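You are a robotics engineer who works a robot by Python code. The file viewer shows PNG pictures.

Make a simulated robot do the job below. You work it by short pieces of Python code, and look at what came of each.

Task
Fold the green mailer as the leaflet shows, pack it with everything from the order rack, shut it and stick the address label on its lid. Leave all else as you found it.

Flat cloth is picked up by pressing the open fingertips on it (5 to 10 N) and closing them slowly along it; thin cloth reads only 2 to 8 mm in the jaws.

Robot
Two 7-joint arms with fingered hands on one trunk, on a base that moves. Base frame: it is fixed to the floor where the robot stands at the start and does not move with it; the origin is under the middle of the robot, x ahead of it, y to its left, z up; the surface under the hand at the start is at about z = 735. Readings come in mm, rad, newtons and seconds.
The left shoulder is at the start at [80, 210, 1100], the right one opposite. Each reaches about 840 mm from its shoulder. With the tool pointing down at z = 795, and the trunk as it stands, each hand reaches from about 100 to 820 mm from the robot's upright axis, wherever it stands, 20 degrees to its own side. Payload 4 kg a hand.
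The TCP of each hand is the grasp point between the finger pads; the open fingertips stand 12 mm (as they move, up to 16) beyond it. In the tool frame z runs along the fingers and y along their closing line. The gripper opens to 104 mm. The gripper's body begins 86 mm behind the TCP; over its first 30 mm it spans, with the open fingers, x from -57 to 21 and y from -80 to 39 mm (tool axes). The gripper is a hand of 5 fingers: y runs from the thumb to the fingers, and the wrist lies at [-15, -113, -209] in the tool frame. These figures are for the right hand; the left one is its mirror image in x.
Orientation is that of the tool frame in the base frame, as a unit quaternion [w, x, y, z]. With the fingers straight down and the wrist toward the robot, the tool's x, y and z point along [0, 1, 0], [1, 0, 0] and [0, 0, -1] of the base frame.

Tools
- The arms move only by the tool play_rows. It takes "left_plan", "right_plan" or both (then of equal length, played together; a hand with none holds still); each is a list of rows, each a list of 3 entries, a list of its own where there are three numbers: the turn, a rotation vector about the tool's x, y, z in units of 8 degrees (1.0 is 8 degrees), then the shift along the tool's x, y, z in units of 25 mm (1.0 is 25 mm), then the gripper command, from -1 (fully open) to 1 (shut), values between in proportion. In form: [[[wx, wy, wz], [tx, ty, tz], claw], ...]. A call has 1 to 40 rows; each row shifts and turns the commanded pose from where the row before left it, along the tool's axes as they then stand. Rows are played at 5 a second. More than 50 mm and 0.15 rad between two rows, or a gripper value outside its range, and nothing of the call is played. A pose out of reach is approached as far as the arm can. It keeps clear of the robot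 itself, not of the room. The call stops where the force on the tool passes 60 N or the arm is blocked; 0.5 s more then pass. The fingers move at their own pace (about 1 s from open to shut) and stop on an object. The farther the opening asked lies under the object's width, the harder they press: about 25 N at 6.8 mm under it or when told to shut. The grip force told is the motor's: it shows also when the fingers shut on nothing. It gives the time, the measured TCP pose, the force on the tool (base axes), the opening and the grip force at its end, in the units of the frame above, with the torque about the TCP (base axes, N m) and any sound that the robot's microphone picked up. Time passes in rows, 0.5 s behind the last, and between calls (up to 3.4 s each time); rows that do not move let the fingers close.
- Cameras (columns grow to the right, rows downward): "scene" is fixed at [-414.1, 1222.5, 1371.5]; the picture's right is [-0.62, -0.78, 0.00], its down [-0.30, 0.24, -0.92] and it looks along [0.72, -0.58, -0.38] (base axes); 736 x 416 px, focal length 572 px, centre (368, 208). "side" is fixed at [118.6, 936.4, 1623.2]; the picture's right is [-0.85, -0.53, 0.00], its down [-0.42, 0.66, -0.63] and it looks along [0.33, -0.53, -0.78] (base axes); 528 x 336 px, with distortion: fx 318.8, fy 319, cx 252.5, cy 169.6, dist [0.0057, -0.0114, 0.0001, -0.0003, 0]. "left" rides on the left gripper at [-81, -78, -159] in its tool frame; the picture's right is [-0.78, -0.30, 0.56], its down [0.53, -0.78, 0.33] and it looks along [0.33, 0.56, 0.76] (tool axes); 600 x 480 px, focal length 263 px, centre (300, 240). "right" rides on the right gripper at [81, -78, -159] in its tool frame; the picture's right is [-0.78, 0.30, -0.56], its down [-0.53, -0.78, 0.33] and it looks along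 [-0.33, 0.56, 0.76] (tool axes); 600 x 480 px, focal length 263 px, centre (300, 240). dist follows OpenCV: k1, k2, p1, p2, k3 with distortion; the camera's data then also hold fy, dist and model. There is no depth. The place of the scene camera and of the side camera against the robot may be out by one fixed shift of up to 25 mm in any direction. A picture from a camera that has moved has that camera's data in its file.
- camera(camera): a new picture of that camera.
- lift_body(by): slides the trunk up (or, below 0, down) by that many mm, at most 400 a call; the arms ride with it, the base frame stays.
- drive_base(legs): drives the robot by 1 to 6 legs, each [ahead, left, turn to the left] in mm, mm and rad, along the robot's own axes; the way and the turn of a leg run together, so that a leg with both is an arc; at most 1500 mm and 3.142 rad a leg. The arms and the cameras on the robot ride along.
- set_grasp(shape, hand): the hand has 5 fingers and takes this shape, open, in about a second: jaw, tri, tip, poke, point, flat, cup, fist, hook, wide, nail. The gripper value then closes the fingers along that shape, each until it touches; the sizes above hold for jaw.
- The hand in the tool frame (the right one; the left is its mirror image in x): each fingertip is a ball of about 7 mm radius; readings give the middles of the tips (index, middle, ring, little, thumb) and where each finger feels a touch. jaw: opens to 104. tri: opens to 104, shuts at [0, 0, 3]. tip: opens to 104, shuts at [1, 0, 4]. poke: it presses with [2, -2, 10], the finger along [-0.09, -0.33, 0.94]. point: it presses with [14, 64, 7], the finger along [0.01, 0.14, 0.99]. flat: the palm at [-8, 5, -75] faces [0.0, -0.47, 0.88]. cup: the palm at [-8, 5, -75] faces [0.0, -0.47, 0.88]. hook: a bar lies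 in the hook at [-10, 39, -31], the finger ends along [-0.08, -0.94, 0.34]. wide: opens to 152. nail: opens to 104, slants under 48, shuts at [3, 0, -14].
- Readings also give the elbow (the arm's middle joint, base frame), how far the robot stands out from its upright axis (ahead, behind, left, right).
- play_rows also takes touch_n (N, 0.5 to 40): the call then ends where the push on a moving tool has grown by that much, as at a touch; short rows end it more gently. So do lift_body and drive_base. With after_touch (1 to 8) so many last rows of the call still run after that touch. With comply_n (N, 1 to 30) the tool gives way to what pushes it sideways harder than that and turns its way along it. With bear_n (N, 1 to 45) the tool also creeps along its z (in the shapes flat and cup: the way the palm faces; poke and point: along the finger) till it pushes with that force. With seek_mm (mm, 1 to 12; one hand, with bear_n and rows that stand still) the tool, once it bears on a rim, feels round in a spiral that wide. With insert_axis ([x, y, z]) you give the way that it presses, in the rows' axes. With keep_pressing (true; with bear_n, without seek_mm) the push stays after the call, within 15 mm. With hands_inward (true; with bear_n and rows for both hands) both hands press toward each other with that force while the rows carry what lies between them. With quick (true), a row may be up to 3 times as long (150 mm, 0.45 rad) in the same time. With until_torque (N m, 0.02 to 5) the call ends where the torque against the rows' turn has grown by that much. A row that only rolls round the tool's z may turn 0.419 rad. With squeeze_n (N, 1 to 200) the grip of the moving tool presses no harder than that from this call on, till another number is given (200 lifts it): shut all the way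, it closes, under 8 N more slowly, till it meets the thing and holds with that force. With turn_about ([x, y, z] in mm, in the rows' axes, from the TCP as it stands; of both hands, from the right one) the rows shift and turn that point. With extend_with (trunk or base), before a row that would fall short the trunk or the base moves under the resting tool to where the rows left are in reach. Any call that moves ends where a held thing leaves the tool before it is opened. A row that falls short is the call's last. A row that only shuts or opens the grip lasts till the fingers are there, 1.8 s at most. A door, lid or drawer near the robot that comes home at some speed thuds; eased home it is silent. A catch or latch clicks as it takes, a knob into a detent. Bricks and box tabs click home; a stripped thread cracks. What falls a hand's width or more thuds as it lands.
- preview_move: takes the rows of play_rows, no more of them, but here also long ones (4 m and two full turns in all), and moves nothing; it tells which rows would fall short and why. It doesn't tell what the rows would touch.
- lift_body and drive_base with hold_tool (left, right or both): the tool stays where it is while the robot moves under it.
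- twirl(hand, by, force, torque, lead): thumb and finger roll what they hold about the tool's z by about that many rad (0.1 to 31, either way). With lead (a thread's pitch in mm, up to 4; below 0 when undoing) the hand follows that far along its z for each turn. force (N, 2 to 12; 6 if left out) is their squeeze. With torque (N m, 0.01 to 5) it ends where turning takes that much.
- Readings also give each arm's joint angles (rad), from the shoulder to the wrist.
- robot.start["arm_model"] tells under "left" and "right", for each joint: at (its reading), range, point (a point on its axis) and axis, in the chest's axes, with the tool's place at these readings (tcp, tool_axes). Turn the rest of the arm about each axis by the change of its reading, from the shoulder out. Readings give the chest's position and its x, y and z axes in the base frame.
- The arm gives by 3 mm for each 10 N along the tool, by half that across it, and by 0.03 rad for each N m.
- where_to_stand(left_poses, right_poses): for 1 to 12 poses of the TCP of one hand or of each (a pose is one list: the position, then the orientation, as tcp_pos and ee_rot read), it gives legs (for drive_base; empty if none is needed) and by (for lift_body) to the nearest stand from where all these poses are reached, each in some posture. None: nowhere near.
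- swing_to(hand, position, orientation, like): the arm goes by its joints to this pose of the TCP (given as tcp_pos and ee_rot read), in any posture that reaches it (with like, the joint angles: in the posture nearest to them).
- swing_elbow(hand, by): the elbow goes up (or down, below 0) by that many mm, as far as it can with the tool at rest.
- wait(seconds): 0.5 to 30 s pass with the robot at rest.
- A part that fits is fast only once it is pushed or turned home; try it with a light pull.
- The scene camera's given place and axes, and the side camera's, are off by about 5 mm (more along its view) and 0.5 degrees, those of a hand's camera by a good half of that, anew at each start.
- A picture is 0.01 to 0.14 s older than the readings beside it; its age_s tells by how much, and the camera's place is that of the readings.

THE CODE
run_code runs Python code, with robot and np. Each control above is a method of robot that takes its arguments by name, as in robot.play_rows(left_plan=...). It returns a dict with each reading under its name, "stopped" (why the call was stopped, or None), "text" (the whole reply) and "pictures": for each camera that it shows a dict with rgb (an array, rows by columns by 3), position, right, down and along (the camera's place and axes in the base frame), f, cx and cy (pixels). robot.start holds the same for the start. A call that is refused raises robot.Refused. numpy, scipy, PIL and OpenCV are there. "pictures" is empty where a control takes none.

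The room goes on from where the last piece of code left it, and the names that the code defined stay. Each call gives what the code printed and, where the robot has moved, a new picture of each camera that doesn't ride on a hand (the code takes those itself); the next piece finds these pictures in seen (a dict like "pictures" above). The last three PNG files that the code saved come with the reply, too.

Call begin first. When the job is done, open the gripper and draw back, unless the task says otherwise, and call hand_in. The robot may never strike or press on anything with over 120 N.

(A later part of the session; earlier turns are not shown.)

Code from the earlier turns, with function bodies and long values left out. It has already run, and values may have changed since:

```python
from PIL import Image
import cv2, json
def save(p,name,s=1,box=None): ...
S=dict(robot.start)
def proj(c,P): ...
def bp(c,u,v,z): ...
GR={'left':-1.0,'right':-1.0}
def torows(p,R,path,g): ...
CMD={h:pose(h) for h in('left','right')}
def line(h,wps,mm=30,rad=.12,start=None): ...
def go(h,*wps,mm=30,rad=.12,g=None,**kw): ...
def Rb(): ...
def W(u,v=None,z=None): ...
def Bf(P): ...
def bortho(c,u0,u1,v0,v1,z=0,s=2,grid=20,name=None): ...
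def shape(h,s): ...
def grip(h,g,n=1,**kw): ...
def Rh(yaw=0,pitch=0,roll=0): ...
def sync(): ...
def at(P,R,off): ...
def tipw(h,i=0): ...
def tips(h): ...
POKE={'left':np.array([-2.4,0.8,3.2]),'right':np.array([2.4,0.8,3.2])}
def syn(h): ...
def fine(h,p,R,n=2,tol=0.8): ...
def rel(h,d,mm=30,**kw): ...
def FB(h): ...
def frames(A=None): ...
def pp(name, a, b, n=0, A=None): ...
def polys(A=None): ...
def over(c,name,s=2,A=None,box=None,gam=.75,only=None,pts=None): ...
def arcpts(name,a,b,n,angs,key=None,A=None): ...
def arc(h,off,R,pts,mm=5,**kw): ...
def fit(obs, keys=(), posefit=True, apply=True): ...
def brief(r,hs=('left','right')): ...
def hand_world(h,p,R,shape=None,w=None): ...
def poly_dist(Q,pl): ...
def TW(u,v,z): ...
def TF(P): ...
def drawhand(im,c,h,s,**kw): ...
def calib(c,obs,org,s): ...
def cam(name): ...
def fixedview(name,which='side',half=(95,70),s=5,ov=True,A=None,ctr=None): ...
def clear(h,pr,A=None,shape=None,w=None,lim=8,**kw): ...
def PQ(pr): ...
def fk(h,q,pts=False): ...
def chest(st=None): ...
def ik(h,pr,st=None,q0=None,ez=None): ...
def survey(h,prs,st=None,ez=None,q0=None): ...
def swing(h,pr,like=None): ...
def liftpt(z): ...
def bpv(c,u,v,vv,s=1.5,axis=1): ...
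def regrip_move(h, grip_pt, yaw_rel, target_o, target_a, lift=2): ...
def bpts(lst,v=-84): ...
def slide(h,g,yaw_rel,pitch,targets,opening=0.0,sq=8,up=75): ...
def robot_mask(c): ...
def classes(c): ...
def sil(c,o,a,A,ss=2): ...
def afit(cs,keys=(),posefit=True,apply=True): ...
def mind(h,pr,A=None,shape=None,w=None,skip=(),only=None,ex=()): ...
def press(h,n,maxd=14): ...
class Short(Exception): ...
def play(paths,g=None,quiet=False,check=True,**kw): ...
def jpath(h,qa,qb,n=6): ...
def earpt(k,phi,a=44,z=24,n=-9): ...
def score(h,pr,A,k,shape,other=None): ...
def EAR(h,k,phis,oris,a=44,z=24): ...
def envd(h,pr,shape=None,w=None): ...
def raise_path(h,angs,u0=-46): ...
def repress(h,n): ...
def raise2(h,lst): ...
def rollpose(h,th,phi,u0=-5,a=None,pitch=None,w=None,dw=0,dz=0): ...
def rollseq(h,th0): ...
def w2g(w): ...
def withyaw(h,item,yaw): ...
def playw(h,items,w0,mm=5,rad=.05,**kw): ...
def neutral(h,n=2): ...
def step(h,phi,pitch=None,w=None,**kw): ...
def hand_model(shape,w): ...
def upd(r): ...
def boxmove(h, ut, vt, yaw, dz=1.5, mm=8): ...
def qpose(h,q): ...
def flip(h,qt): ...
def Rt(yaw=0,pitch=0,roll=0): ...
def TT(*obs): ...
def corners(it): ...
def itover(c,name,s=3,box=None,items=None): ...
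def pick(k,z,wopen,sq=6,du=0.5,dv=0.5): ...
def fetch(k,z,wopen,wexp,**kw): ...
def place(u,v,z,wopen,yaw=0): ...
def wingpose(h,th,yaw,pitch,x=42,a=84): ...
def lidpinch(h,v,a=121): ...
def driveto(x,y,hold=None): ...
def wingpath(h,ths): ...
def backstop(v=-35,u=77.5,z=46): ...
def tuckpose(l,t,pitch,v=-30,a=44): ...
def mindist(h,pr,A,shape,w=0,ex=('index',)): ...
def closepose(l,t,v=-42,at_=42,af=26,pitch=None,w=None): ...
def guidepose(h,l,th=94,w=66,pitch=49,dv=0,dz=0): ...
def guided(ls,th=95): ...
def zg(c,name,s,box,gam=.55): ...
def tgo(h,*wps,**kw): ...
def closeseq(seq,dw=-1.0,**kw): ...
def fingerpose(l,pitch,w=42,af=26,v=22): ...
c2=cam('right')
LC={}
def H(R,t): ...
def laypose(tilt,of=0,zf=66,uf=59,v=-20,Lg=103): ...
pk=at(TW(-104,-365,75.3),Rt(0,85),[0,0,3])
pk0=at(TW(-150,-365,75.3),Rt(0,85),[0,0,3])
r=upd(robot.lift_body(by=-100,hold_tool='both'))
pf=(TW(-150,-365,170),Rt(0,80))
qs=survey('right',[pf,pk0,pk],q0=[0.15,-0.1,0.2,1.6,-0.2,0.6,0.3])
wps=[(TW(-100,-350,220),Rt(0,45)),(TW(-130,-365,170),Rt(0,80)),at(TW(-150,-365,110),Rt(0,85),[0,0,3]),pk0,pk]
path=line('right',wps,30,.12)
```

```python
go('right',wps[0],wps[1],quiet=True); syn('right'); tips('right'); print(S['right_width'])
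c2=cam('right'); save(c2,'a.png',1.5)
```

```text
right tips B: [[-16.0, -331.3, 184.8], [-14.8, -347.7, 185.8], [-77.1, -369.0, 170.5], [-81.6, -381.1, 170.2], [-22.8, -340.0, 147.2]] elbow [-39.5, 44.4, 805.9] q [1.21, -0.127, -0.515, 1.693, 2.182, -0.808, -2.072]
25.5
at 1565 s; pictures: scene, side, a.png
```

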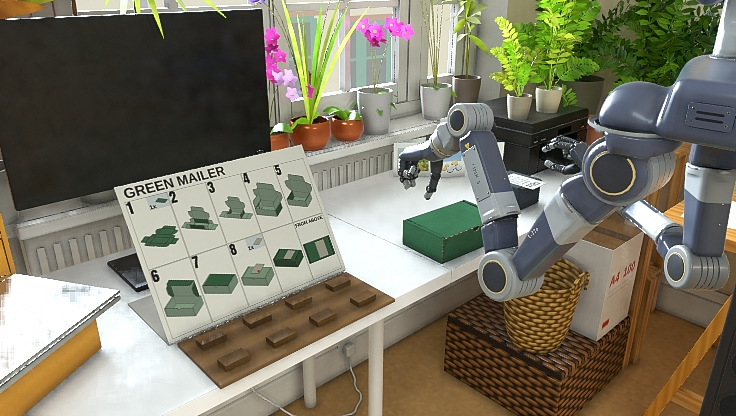

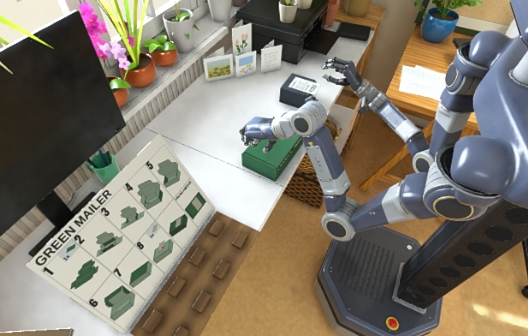

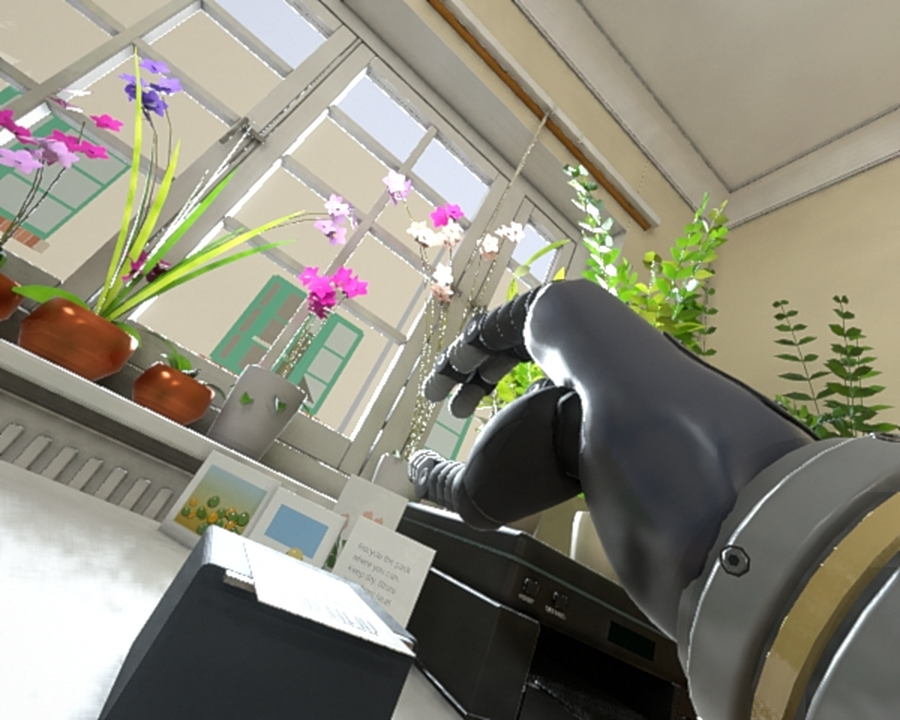

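```python
up=at(TW(-104,-365,125),Rt(0,85),[0,0,3])
wp2=[wps[2],pk0,pk,up,at(TW(-110,-200,150),Rt(0,78),[0,0,3]),laypose(20,zf=100),laypose(20)]
path=line('right',wp2,40,.14); print(len(path))
print(robot.preview_move(right_plan=torows(*CMD['right'],path,GR['right']))['text'])
q=np.array(S['right_joint angles']); qf=q.copy(); qf[4]-=np.pi; qf[5]*=-1; qf[6]+=np.pi
survey('right',[wps[1],pk,laypose(20)],q0=qf)
survey('right',[wps[1],pk,laypose(20)],q0=q)
```

```text
17
every row is in reach
right fingertips at the last pose, as now bent (base frame): [[424.0, 228.0, 857.0], [424.0, 210.0, 857.0], [359.0, 194.0, 853.0], [353.0, 182.0, 854.0], [410.0, 219.0, 821.0]]
   right err 0 q [ 1.2  -0.12 -0.52  1.7  -0.96  0.78  1.08] elbow [-38.  40. 803.] sw 366
   right err 0 q [ 1.12  0.02 -0.58  1.21 -0.51  1.03  0.58] elbow [-21.   0. 799.] sw 471
   right err 0 q [ 1.2  -0.72 -1.14  1.53 -0.44  0.62 -0.24] elbow [-112.  173.  880.] sw 405
   right err 0 q [ 1.2  -0.12 -0.52  1.7   2.18 -0.78 -2.07] elbow [-38.  40. 803.] sw 366
   right err 0 q [ 1.12  0.02 -0.58  1.21  2.63 -1.03 -2.56] elbow [-21.  -0. 799.] sw 471
   right err 0 q [ 1.44 -1.03 -0.92  1.53  2.05 -0.87 -3.01] elbow [-79. 250. 955.] sw 405
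at 1565 s; pictures: scene, side
```

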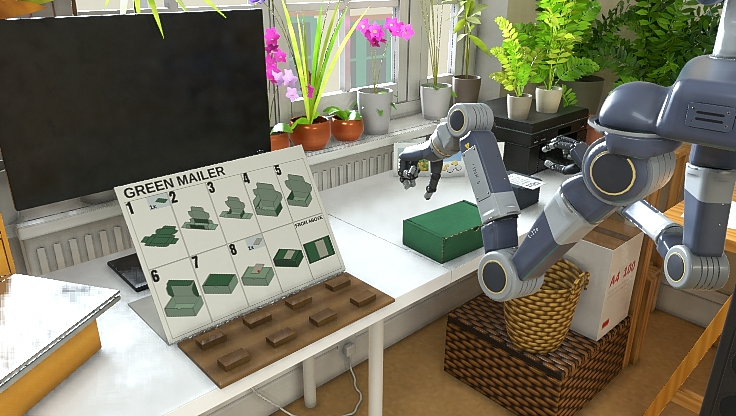

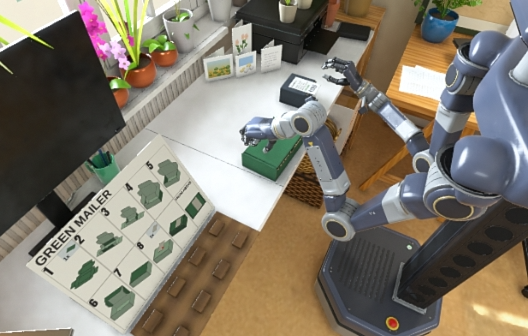

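```python
go('right',wps[2],quiet=True)
r=go('right',pk0,mm=8,touch_n=4,quiet=True); print(r['stopped'])
fine('right',*pk0); tips('right'); print(S['right_width'],[TF(tipw('right',i)).round(1) for i in (0,1,4)])
cD=cam('right')
im=cD['rgb'].copy()
im=cv2.resize(im,None,fx=2,fy=2,interpolation=cv2.INTER_CUBIC)
for k,P in LC.items():
    uv=proj(cD,P)*2; cv2.circle(im,tuple(int(round(x)) for x in uv),3,(255,0,0),1); print(k,uv.round(1))
Image.fromarray(im).save('a.png')
```

```text
None
right tips B: [[-38.8, -331.5, 95.1], [-37.6, -347.9, 96.1], [-98.4, -369.3, 75.4], [-102.8, -381.3, 74.6], [-42.4, -339.9, 57.0]] elbow [-34.4, 41.9, 804.3] q [1.257, -0.129, -0.497, 1.328, 2.407, -1.152, -2.391]
25.5 [array([-146.6, -355.9,   95.1]), array([-146.5, -372.3,   96.1]), array([-150.7, -364. ,   57. ])]
FL [471.2 549.1]
FR [616.2 633.5]
BL [406.7 577.4]
BR [515.6 635.7]
at 1569 s; pictures: scene, side, a.png
```

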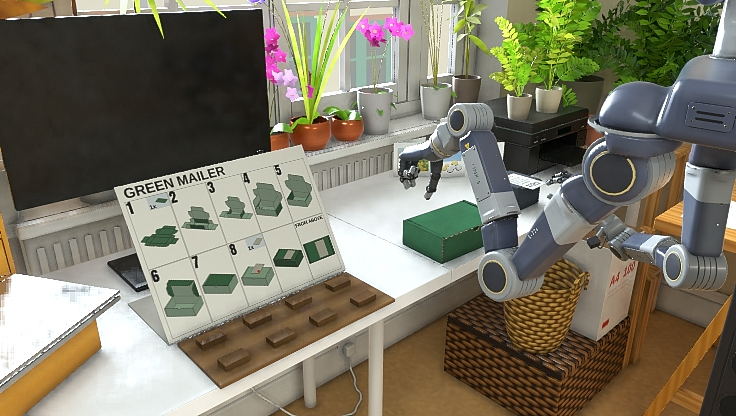

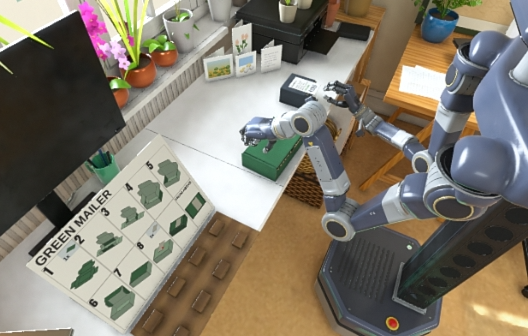

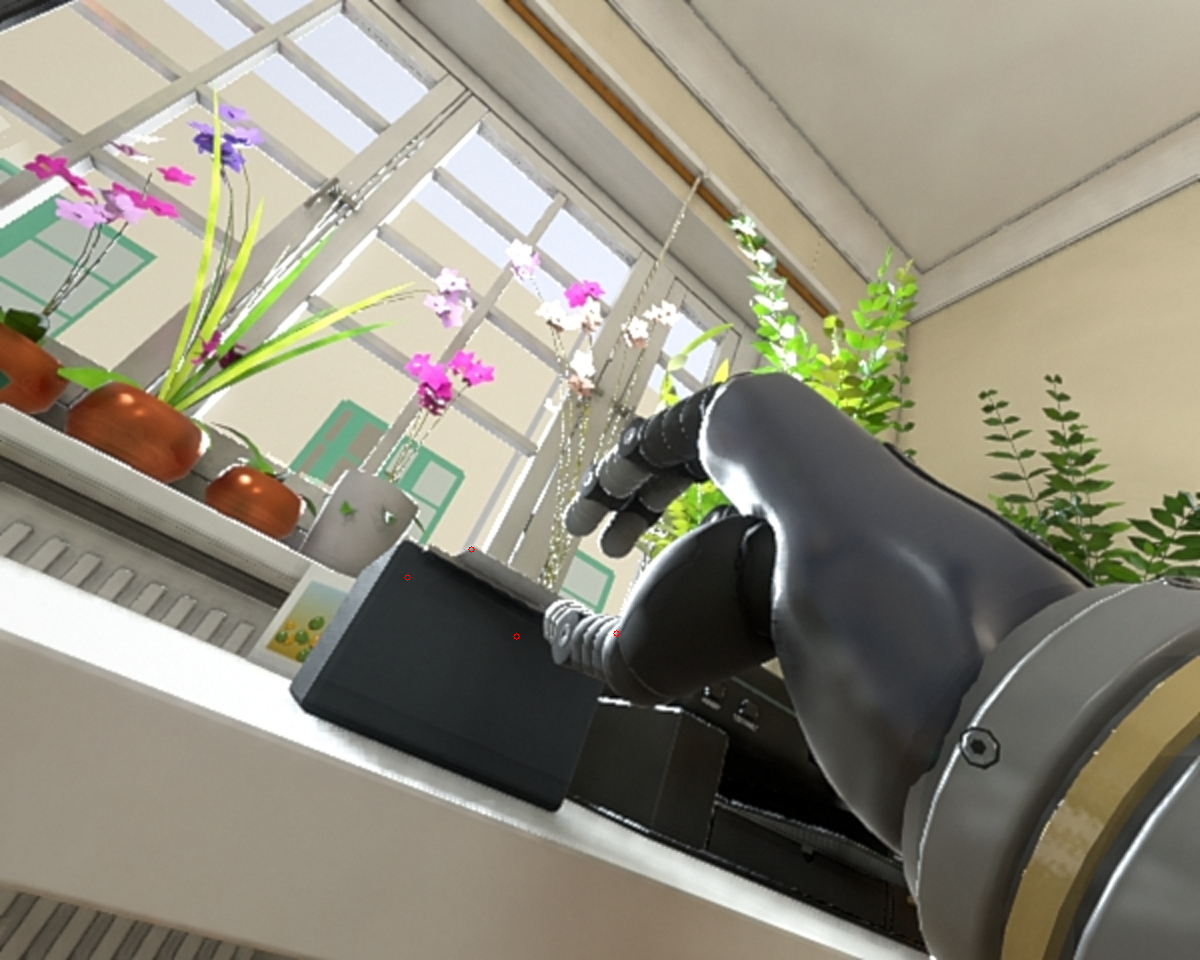

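```python
pk=at(TW(-104,-365.3,75.3),Rt(0,85),[0,0,3])
r=go('right',pk,mm=6,touch_n=3,quiet=True); print(r['stopped'])
fine('right',*pk); print(S['right_width'],[TF(tipw('right',i)).round(1) for i in (0,1,4)],S['right_touch'],FB('right'))
cD=cam('right'); zg(cD,'a.png',5,(170,220,370,400))
c3=cam('side'); save(c3,'b.png',8,(260,55,360,125))
```

```text
None
25.5 [array([-101. , -357. ,   94.2]), array([-101.1, -373.4,   95.3]), array([-105. , -365. ,   56.1])] [[7.1, -2.0, 5.7], None, None, None, None] [-0.1  0.   0.4]
at 1572 s; pictures: scene, side, a.png, b.png
```

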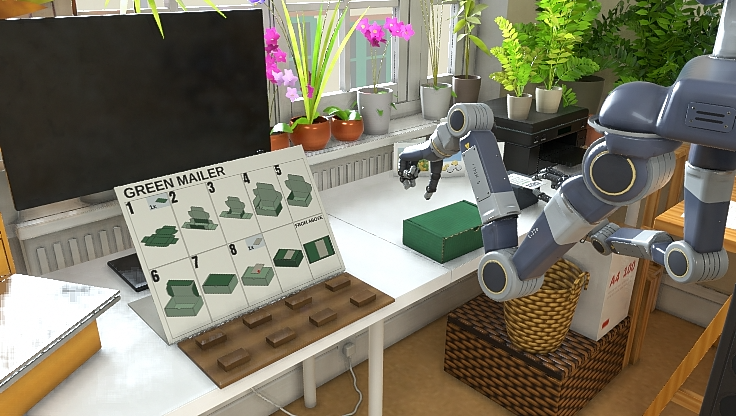

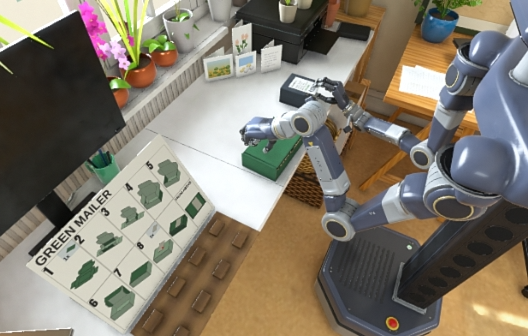

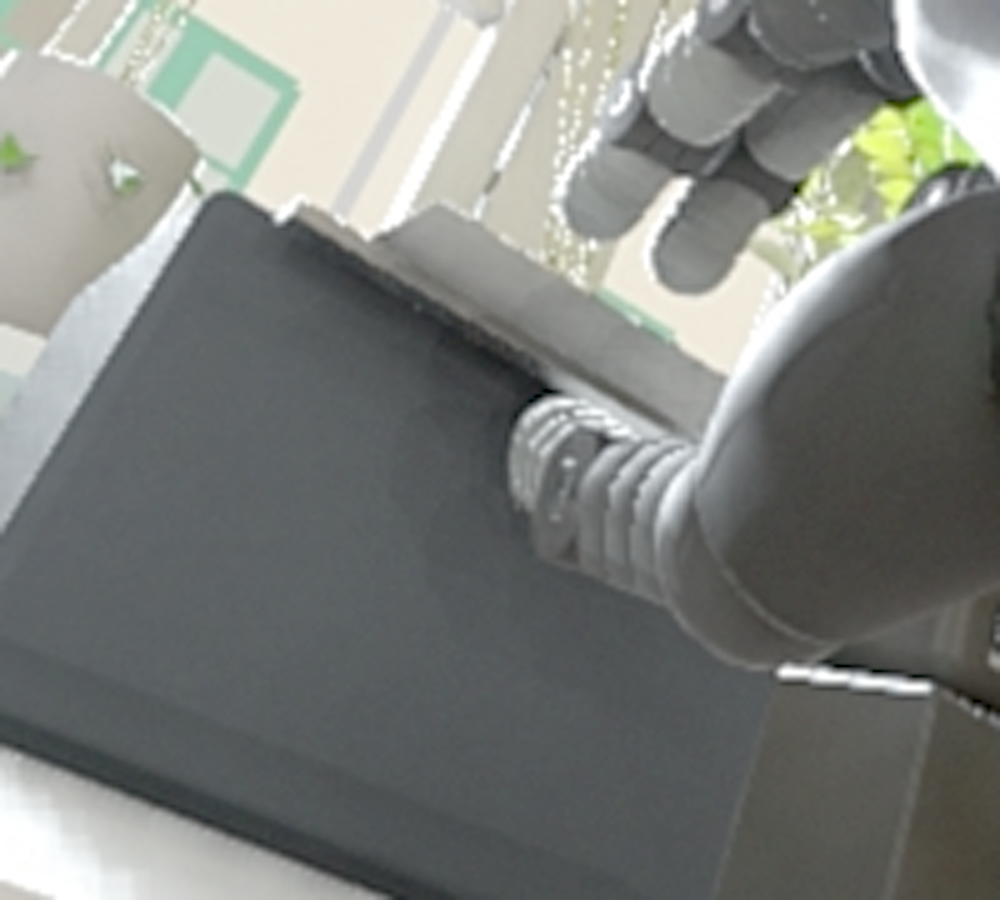

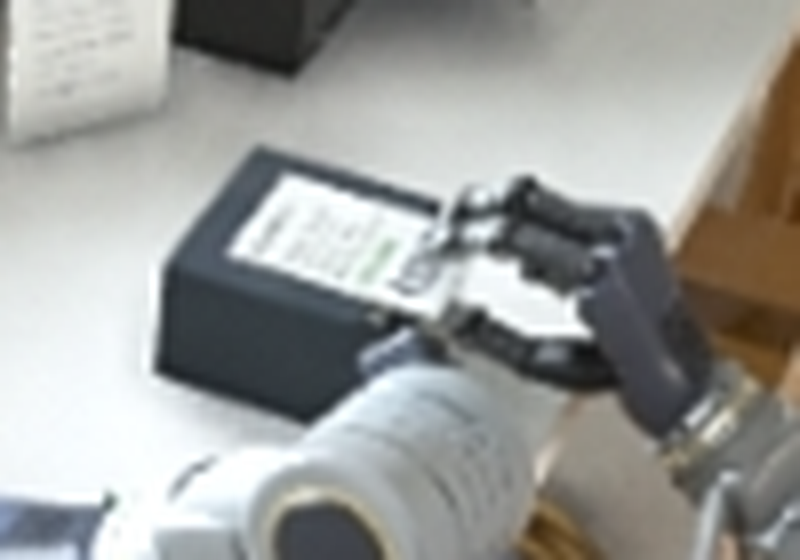

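```python
S.pop('right_touch',None); S.pop('left_touch',None)
r=grip('right',w2g(12),2,squeeze_n=6); print(S['right_width'],S.get('right_touch'),FB('right'))
r=grip('right',1.0,4,squeeze_n=6); print(r['text'])
print([TF(tipw('right',i)).round(1) for i in (0,1,4)],FB('right'))
cD=cam('right'); zg(cD,'a.png',5,(170,220,370,400))
c3=cam('side'); save(c3,'b.png',8,(260,55,360,125))
```

```text
12.2 None [ 0.3 -0.2 -0.7]
t: 1575.4
left_tcp_pos: [444.6, 372.6, 911.8]
left_ee_rot: [0.059, 0.702, 0.707, 0.063]
left_force: [0.0, -0.4, 0.5]
left_mean force: [-0.15, 0.02, 0.16]
left_torque: [0.01, -0.02, 0.0]
left_width: 40.4
left_finger_force: 0.1
left_shape: tri
left_fingertips: [[-8.5, 27.8, 3.6], [8.7, 28.7, 3.9], [24.5, -7.5, -54.8], [35.7, -8.0, -61.8], [0.2, -28.3, 3.0]]
left_joint angles: [0.0, 0.67, -0.218, 1.826, 0.021, -1.669, 0.162]
left_elbow: [129.1, 431.6, 850.4]
right_tcp_pos: [455.7, -99.3, 812.7]
right_ee_rot: [0.465, 0.503, 0.536, 0.494]
right_force: [1.3, -0.2, 0.4]
right_mean force: [0.43, 0.11, -0.08]
right_torque: [-0.01, 0.01, 0.03]
right_width: 0.2
right_finger_force: 6.2
right_shape: tri
right_fingertips: [[7.7, 4.2, 4.4], [-8.7, 4.2, 3.7], [-25.2, -7.2, -60.9], [-36.2, -6.9, -67.0], [0.3, -8.2, 3.5]]
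right_touch: [[7.7, -0.7, 4.0], [-7.6, -1.3, 4.9], -, -, [0.3, -1.9, 2.1]]
right_joint angles: [1.166, 0.021, -0.625, 1.208, 2.641, -1.045, -2.562]
right_elbow: [-20.5, 0.8, 800.6]
right joints allow a turn about the tool's z of: [0.349, -1.571]
trunk travel left (down, up): [-475.0, 365.0]
robot x, y, heading: [-102.5, 199.7, 0.081]
stands out: [618.0, 270.0, 274.0, 406.0]
chest position: [-100.2, 200.2, 1099.2]
chest axes: [[0.9966, 0.082, -0.0022], [-0.082, 0.9966, 0.0003], [0.0023, -0.0001, 1.0]]
[array([-101.5, -357.5,   80.5]), array([-102.2, -373.9,   80.6]), array([-103.4, -364.9,   68.2])] [ 1.3 -0.2  0.4]
at 1575 s; pictures: scene, side, a.png, b.png
```

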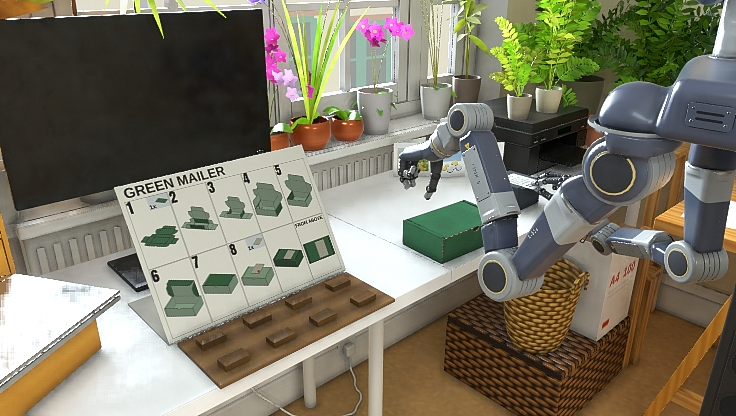

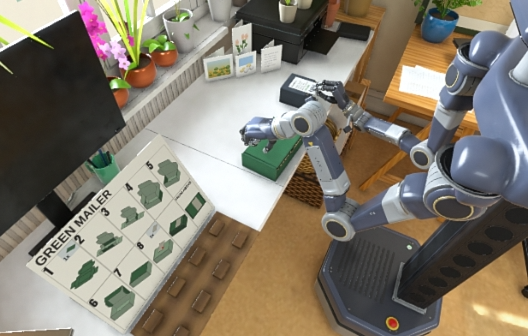

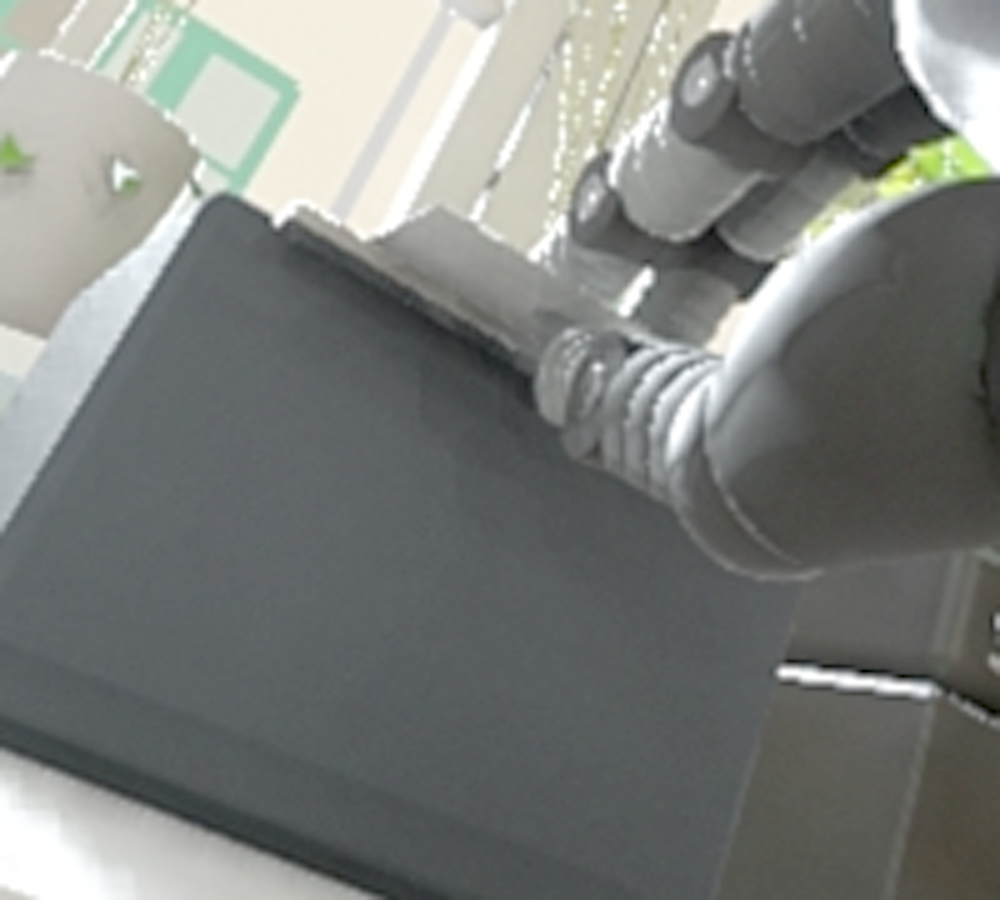

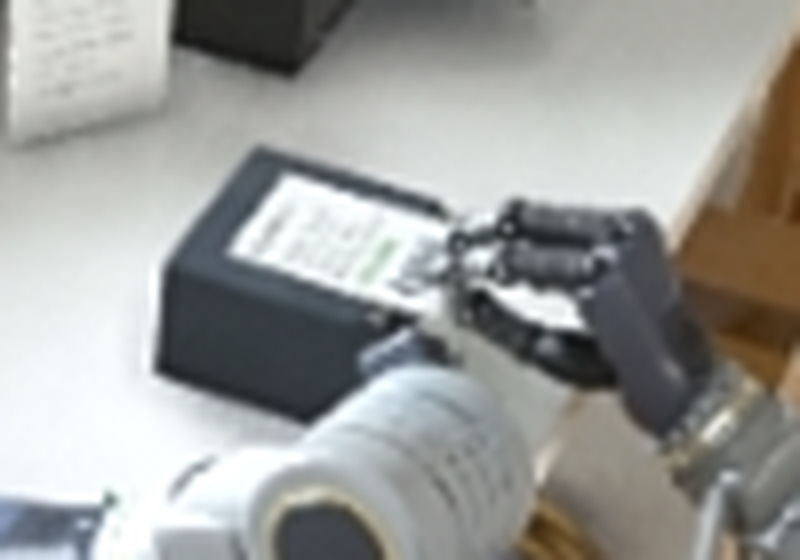

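```python
grip('right',1.0,2,squeeze_n=10)
for dz in (3,3,4,6):
    try: rel('right',[0,0,dz],mm=2,quiet=True)
    except Short as e: print('SHORT',e); break
    print(FB('right'),S['right_width'],S.get('right_touch'),S['right_torque'])
    if np.linalg.norm(FB('right'))>5: break
cD=cam('right'); zg(cD,'a.png',5,(170,220,370,400))
c3=cam('side'); save(c3,'b.png',8,(260,55,360,125))
c4=cam('scene'); save(c4,'c.png',8,(480,140,600,220))
```

```text
[ 0.4 -0.2 -0.2] 0.2 [[8.8, -1.9, 3.9], [-9.0, -1.0, 4.6], None, None, [-0.1, -1.5, 2.7]] [-0.01, -0.01, 0.01]
[-0.5  0.3 -0.1] 0.2 [[9.5, -1.8, 3.5], [-8.8, -0.5, 4.9], None, None, [-0.2, -2.5, 2.3]] [0.01, 0.0, -0.01]
[-0.7  0.  -0.3] 0.2 [[9.2, -1.2, 3.9], [-9.5, -1.4, 4.4], None, None, [0.0, -1.8, 3.0]] [0.01, -0.03, 0.01]
[0.8 0.2 0.3] 0.2 [[8.5, -1.2, 4.2], [-8.8, -0.4, 4.1], None, None, [-0.2, -3.2, 3.4]] [-0.01, 0.0, -0.03]
at 1579 s; pictures: scene, side, a.png, b.png, c.png
```

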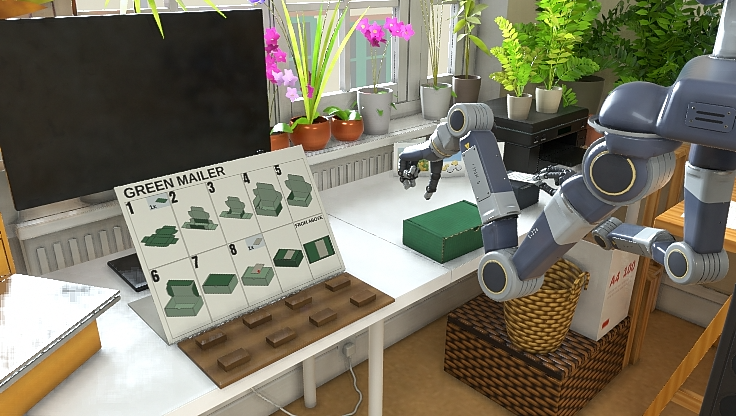

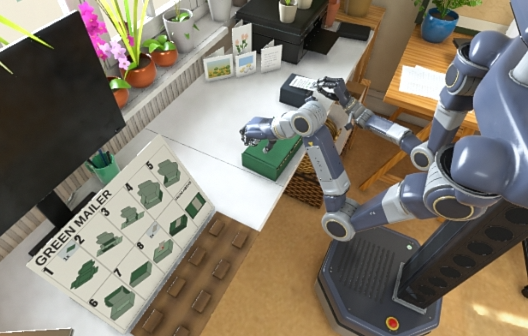

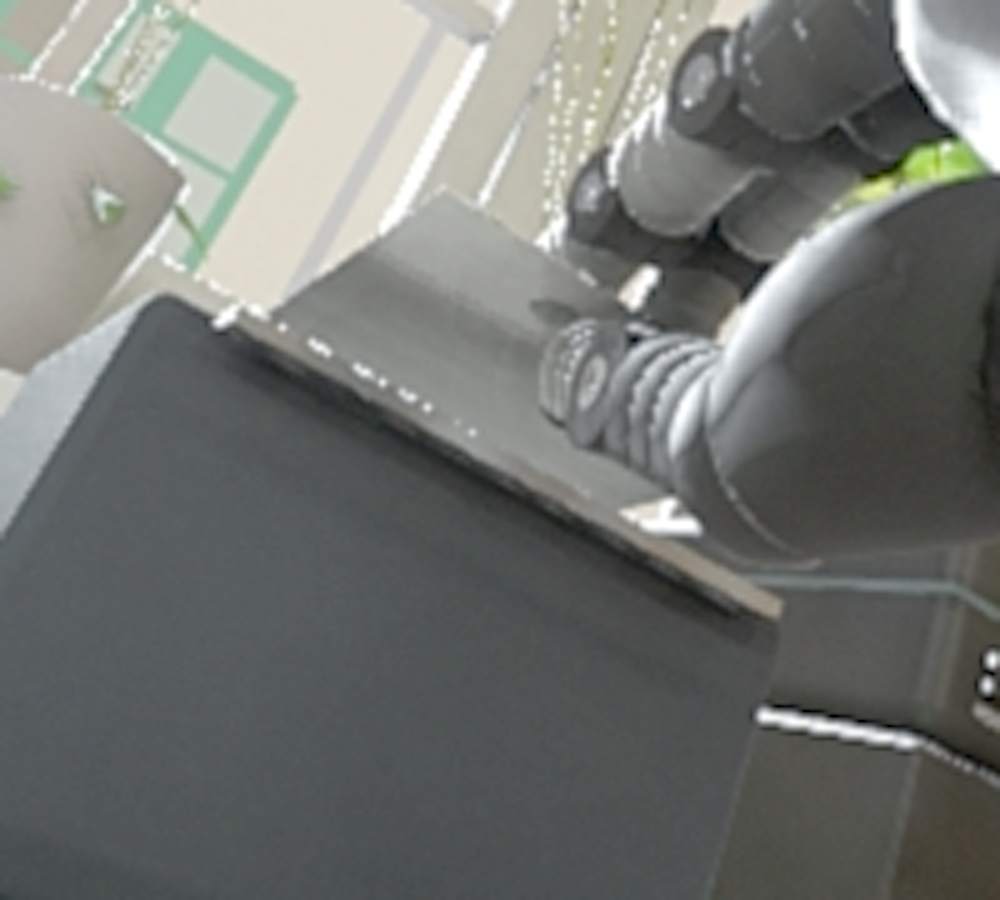

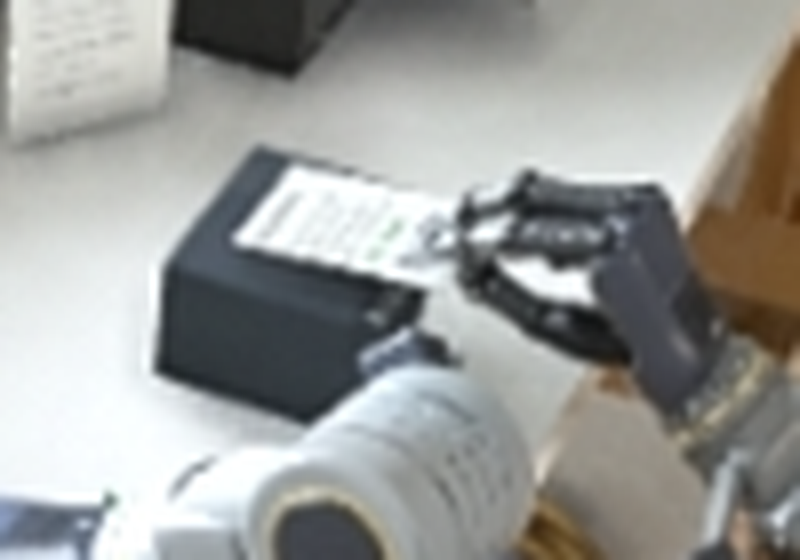

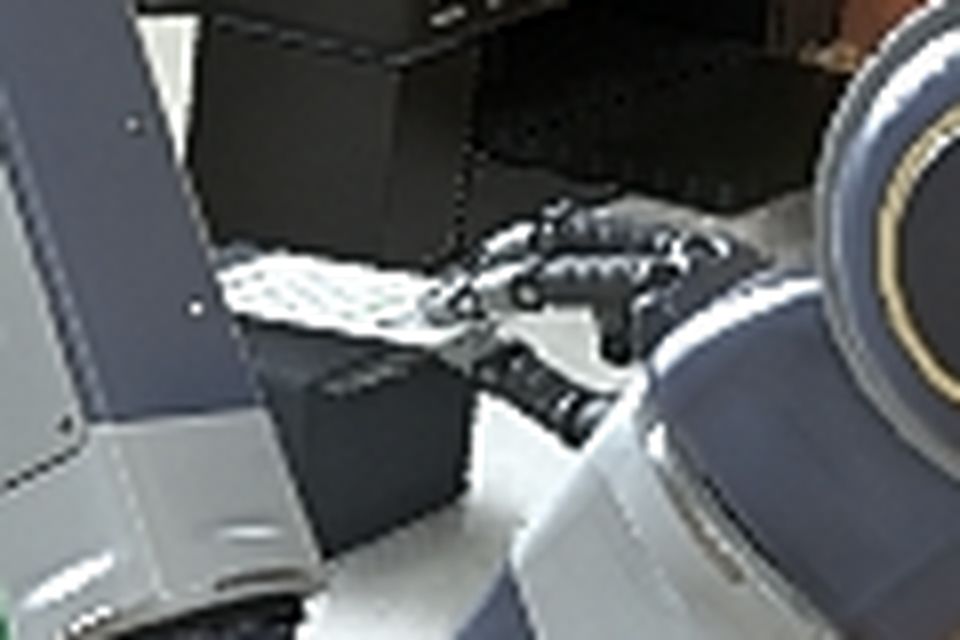

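```python
rel('right',[0,0,15],mm=4,quiet=True); rel('right',[0,0,40],mm=8,quiet=True)
print(FB('right'),S['right_width'],S.get('right_touch'))
cD=cam('right'); zg(cD,'a.png',5,(150,220,370,400))
c3=cam('side'); save(c3,'b.png',8,(260,45,360,125))
c4=cam('scene'); save(c4,'c.png',8,(480,130,600,220))
```

```text
[-0.2  0.2 -0.3] 0.2 [[8.8, -1.0, 4.1], [-9.1, -1.0, 4.0], None, None, [-0.1, -2.1, 3.3]]
at 1582 s; pictures: scene, side, a.png, b.png, c.png
```

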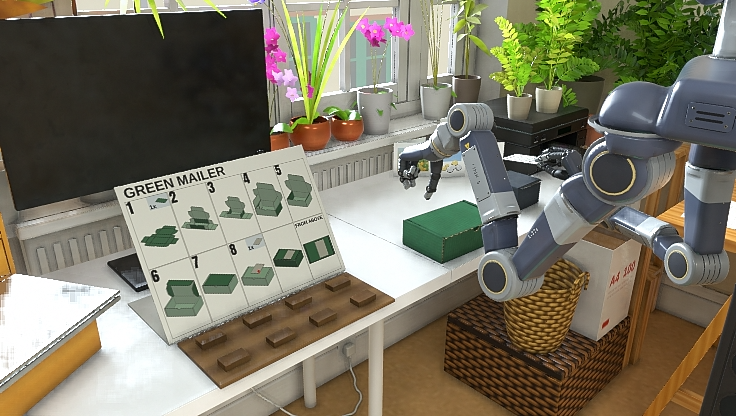

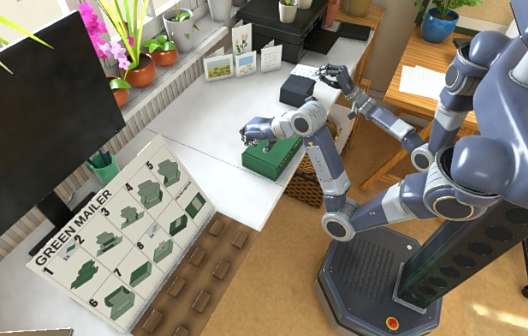

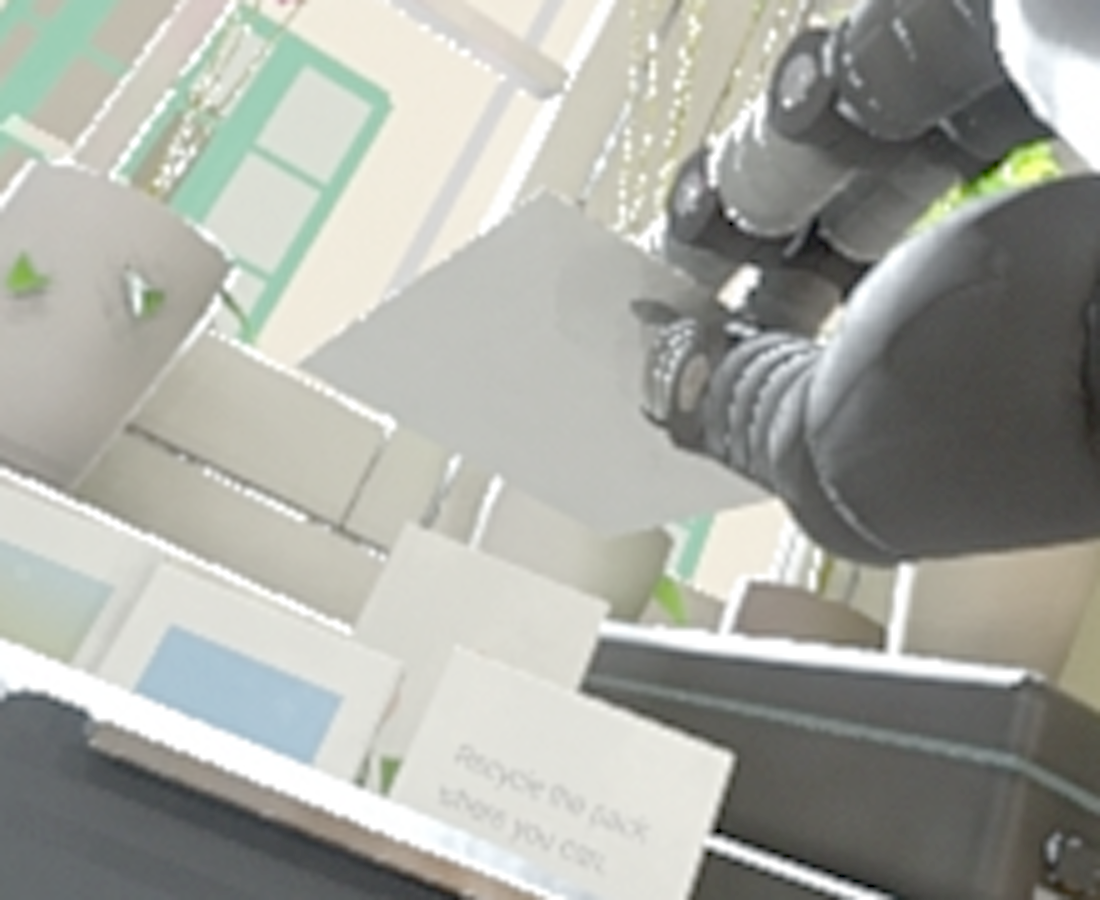

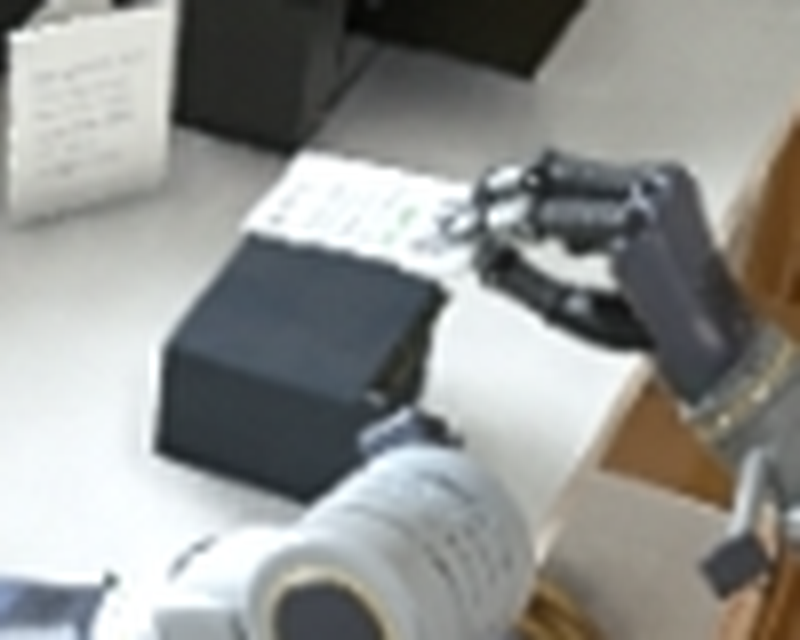

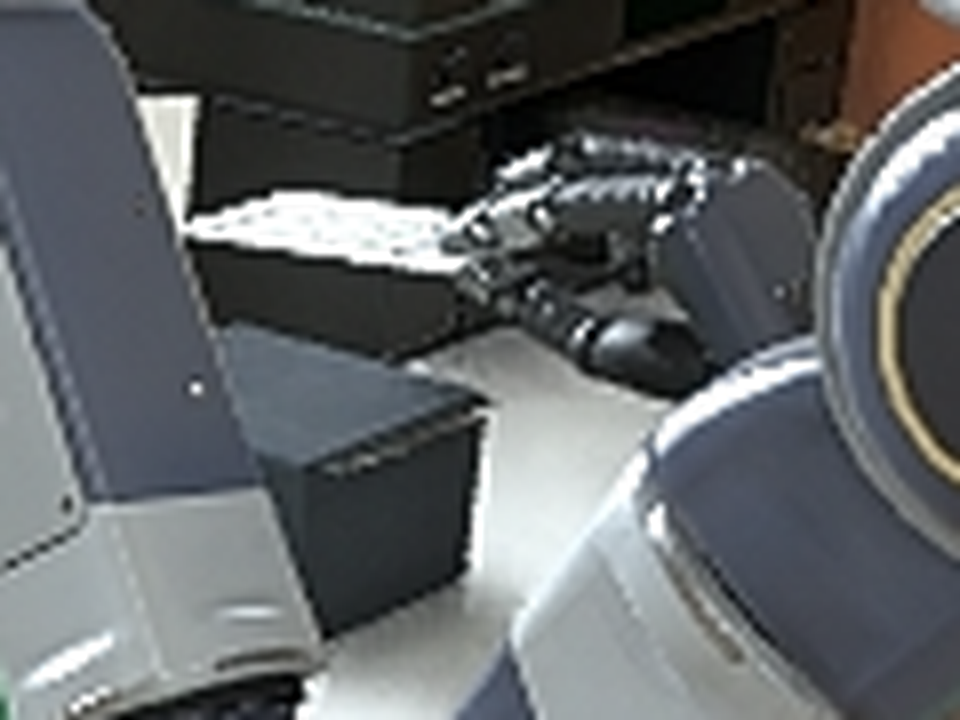

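```python
sync()
RL=Rh(-70,0,0)
lobs=at(W([50,50,135]),RL,POKE['left']); lprs=at(W([52,-20,76]),RL,POKE['left'])
print(POKE, clear('left',lobs,shape='poke',lim=30),'|',clear('left',lprs,shape='poke',lim=30,other=(*laypose(16),'tri',12)))
for st in [(-100,200,.08,1100),(-110,320,.08,1100),(-110,400,.08,1100)]:
    print(st); survey('left',[lobs,lprs],st=st,q0=S['left_joint angles']); survey('right',[laypose(16,zf=100),laypose(16)],st=st,q0=S['right_joint angles'])
```

```text
{'left': array([-2.4,  0.8,  3.2]), 'right': array([2.4, 0.8, 3.2])}  | l/index:2 b/index:11
(-100, 200, 0.08, 1100)
   left err 0 q [-0.07  1.07 -0.08  0.94  0.67 -1.69 -0.99] elbow [217. 419. 939.] sw 517
   left err 0 q [-0.19  1.   -0.1   0.84  0.64 -1.49 -0.97] elbow [205. 389. 923.] sw 531
   right err 0 q [ 1.42 -1.05 -0.92  1.56  2.05 -0.93 -3.01] elbow [-80. 251. 961.] sw 397
   right err 0 q [ 1.49 -1.03 -0.85  1.45  2.02 -1.04 -3.01] elbow [-60. 254. 957.] sw 423
(-110, 320, 0.08, 1100)
   left err 0 q [-0.29  1.16 -0.09  0.75  0.6  -1.51 -0.87] elbow [215. 479. 964.] sw 543
   left err 0 q [-0.42  1.19 -0.1   0.5   0.58 -1.26 -0.88] elbow [209. 446. 970.] sw 571
   right err 0 q [ 1.16 -0.61 -0.88  1.74  2.36 -0.61 -2.81] elbow [-112.  269.  861.] sw 355
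   right err 0 q [ 1.2  -0.59 -0.85  1.63  2.39 -0.72 -2.85] elbow [-105.  270.  859.] sw 383
(-110, 400, 0.08, 1100)
   left err 0 q [-0.45  1.27 -0.06  0.53  0.53 -1.36 -0.82] elbow [216. 515. 994.] sw 568
   left err 3 q [-0.57  1.43 -0.04  0.02  0.54 -0.99 -0.9 ] elbow [ 213.  477. 1039.] sw 599
   right err 0 q [ 1.04 -0.44 -0.64  1.79  2.31 -0.6  -2.53] elbow [-104.  306.  835.] sw 344
   right err 0 q [ 1.09 -0.44 -0.64  1.67  2.36 -0.71 -2.6 ] elbow [-98. 309. 835.] sw 373
at 1582 s; pictures: none, as the robot has not moved
```

```python
RL=Rh(-50,5,0)
lobs=at(W([50,60,140]),RL,POKE['left']); lprs=at(W([52,-20,76]),RL,POKE['left'])
print(clear('left',lprs,shape='poke',lim=30,other=(*laypose(16),'tri',12)))
survey('left',[lobs,lprs],st=(-105,320,.08,1100),q0=S['left_joint angles'])
shape('left','poke'); syn('left')
go('left',lobs,quiet=True)
driveto(-112,320,hold='left')
print(S['right_width'],S.get('right_touch')); tips('right'); tips('left')
c1=cam('left'); save(c1,'a.png',1.5)
```

```text
l/index:2 b/index:11
   left err 0 q [-0.24  0.97 -0.18  1.11  0.52 -1.42 -0.46] elbow [193. 500. 916.] sw 489
   left err 0 q [-0.39  0.96 -0.22  0.89  0.47 -1.16 -0.41] elbow [184. 467. 914.] sw 524
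[-110.9, 318.1, 0.081] [-109.5, 317.1, 1100.4] None
0.2 [[8.9, -0.9, 4.8], [-9.0, -1.1, 4.2], None, None, [0.2, -1.9, 3.4]]
right tips B: [[-4.3, -212.8, 149.7], [-3.4, -230.1, 151.1], [-72.2, -251.0, 149.0], [-75.4, -263.3, 147.5], [-5.9, -221.4, 140.6]] elbow [-36.5, 131.1, 801.1] q [1.166, -0.031, -0.585, 1.487, 2.492, -0.862, -2.372]
left tips B: [[48.1, 58.8, 139.1], [51.1, 73.3, 189.4], [60.2, 86.3, 196.8], [68.9, 95.0, 203.0], [40.3, 62.3, 182.6]] elbow [191.0, 510.5, 923.0] q [-0.204, 1.0, -0.257, 1.082, 0.572, -1.393, -0.442]
at 1589 s; pictures: scene, side, a.png
```

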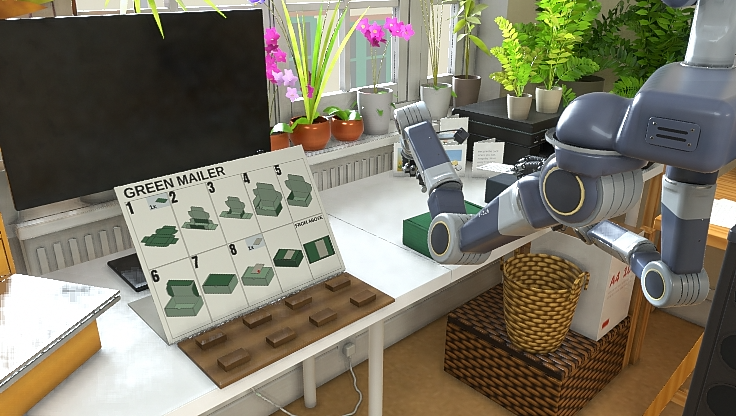

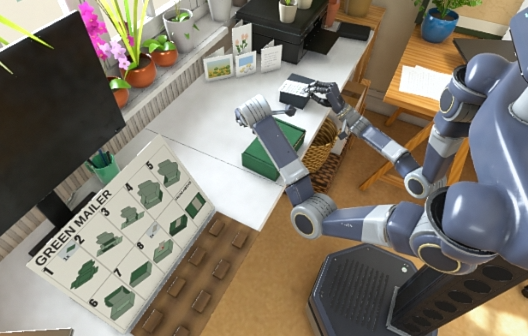

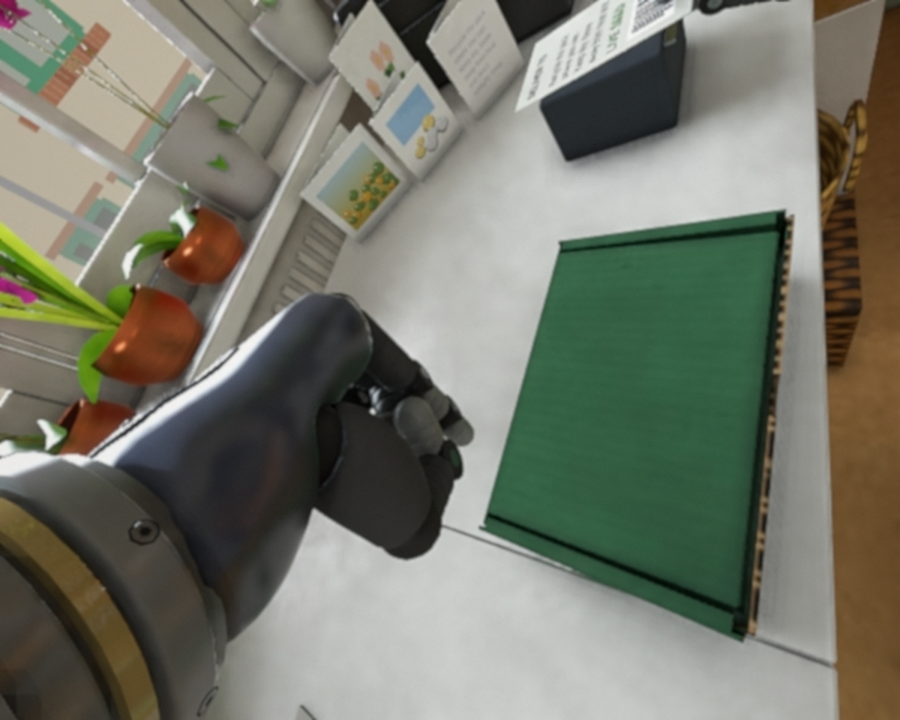

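```python
c2=cam('right')
bortho(c1,-100,100,-140,140,66,4,20,'a.png')
zg(c2,'b.png',5,(150,220,370,400))
for nm,(x,y) in {'BR':(560,242),'FR':(795,217),'FL':(756,636),'BL':(480,527)}.items(): print(nm,Bf(bp(c1,x/1.5,y/1.5,736+66)).round(1))
```

```text
BR [  71.1 -110.5   66. ]
FR [ -66.3 -105.7   66. ]
FL [-66.9 101.2  66. ]
BL [ 70.8 104.5  66. ]
at 1589 s; pictures: a.png, b.png
```

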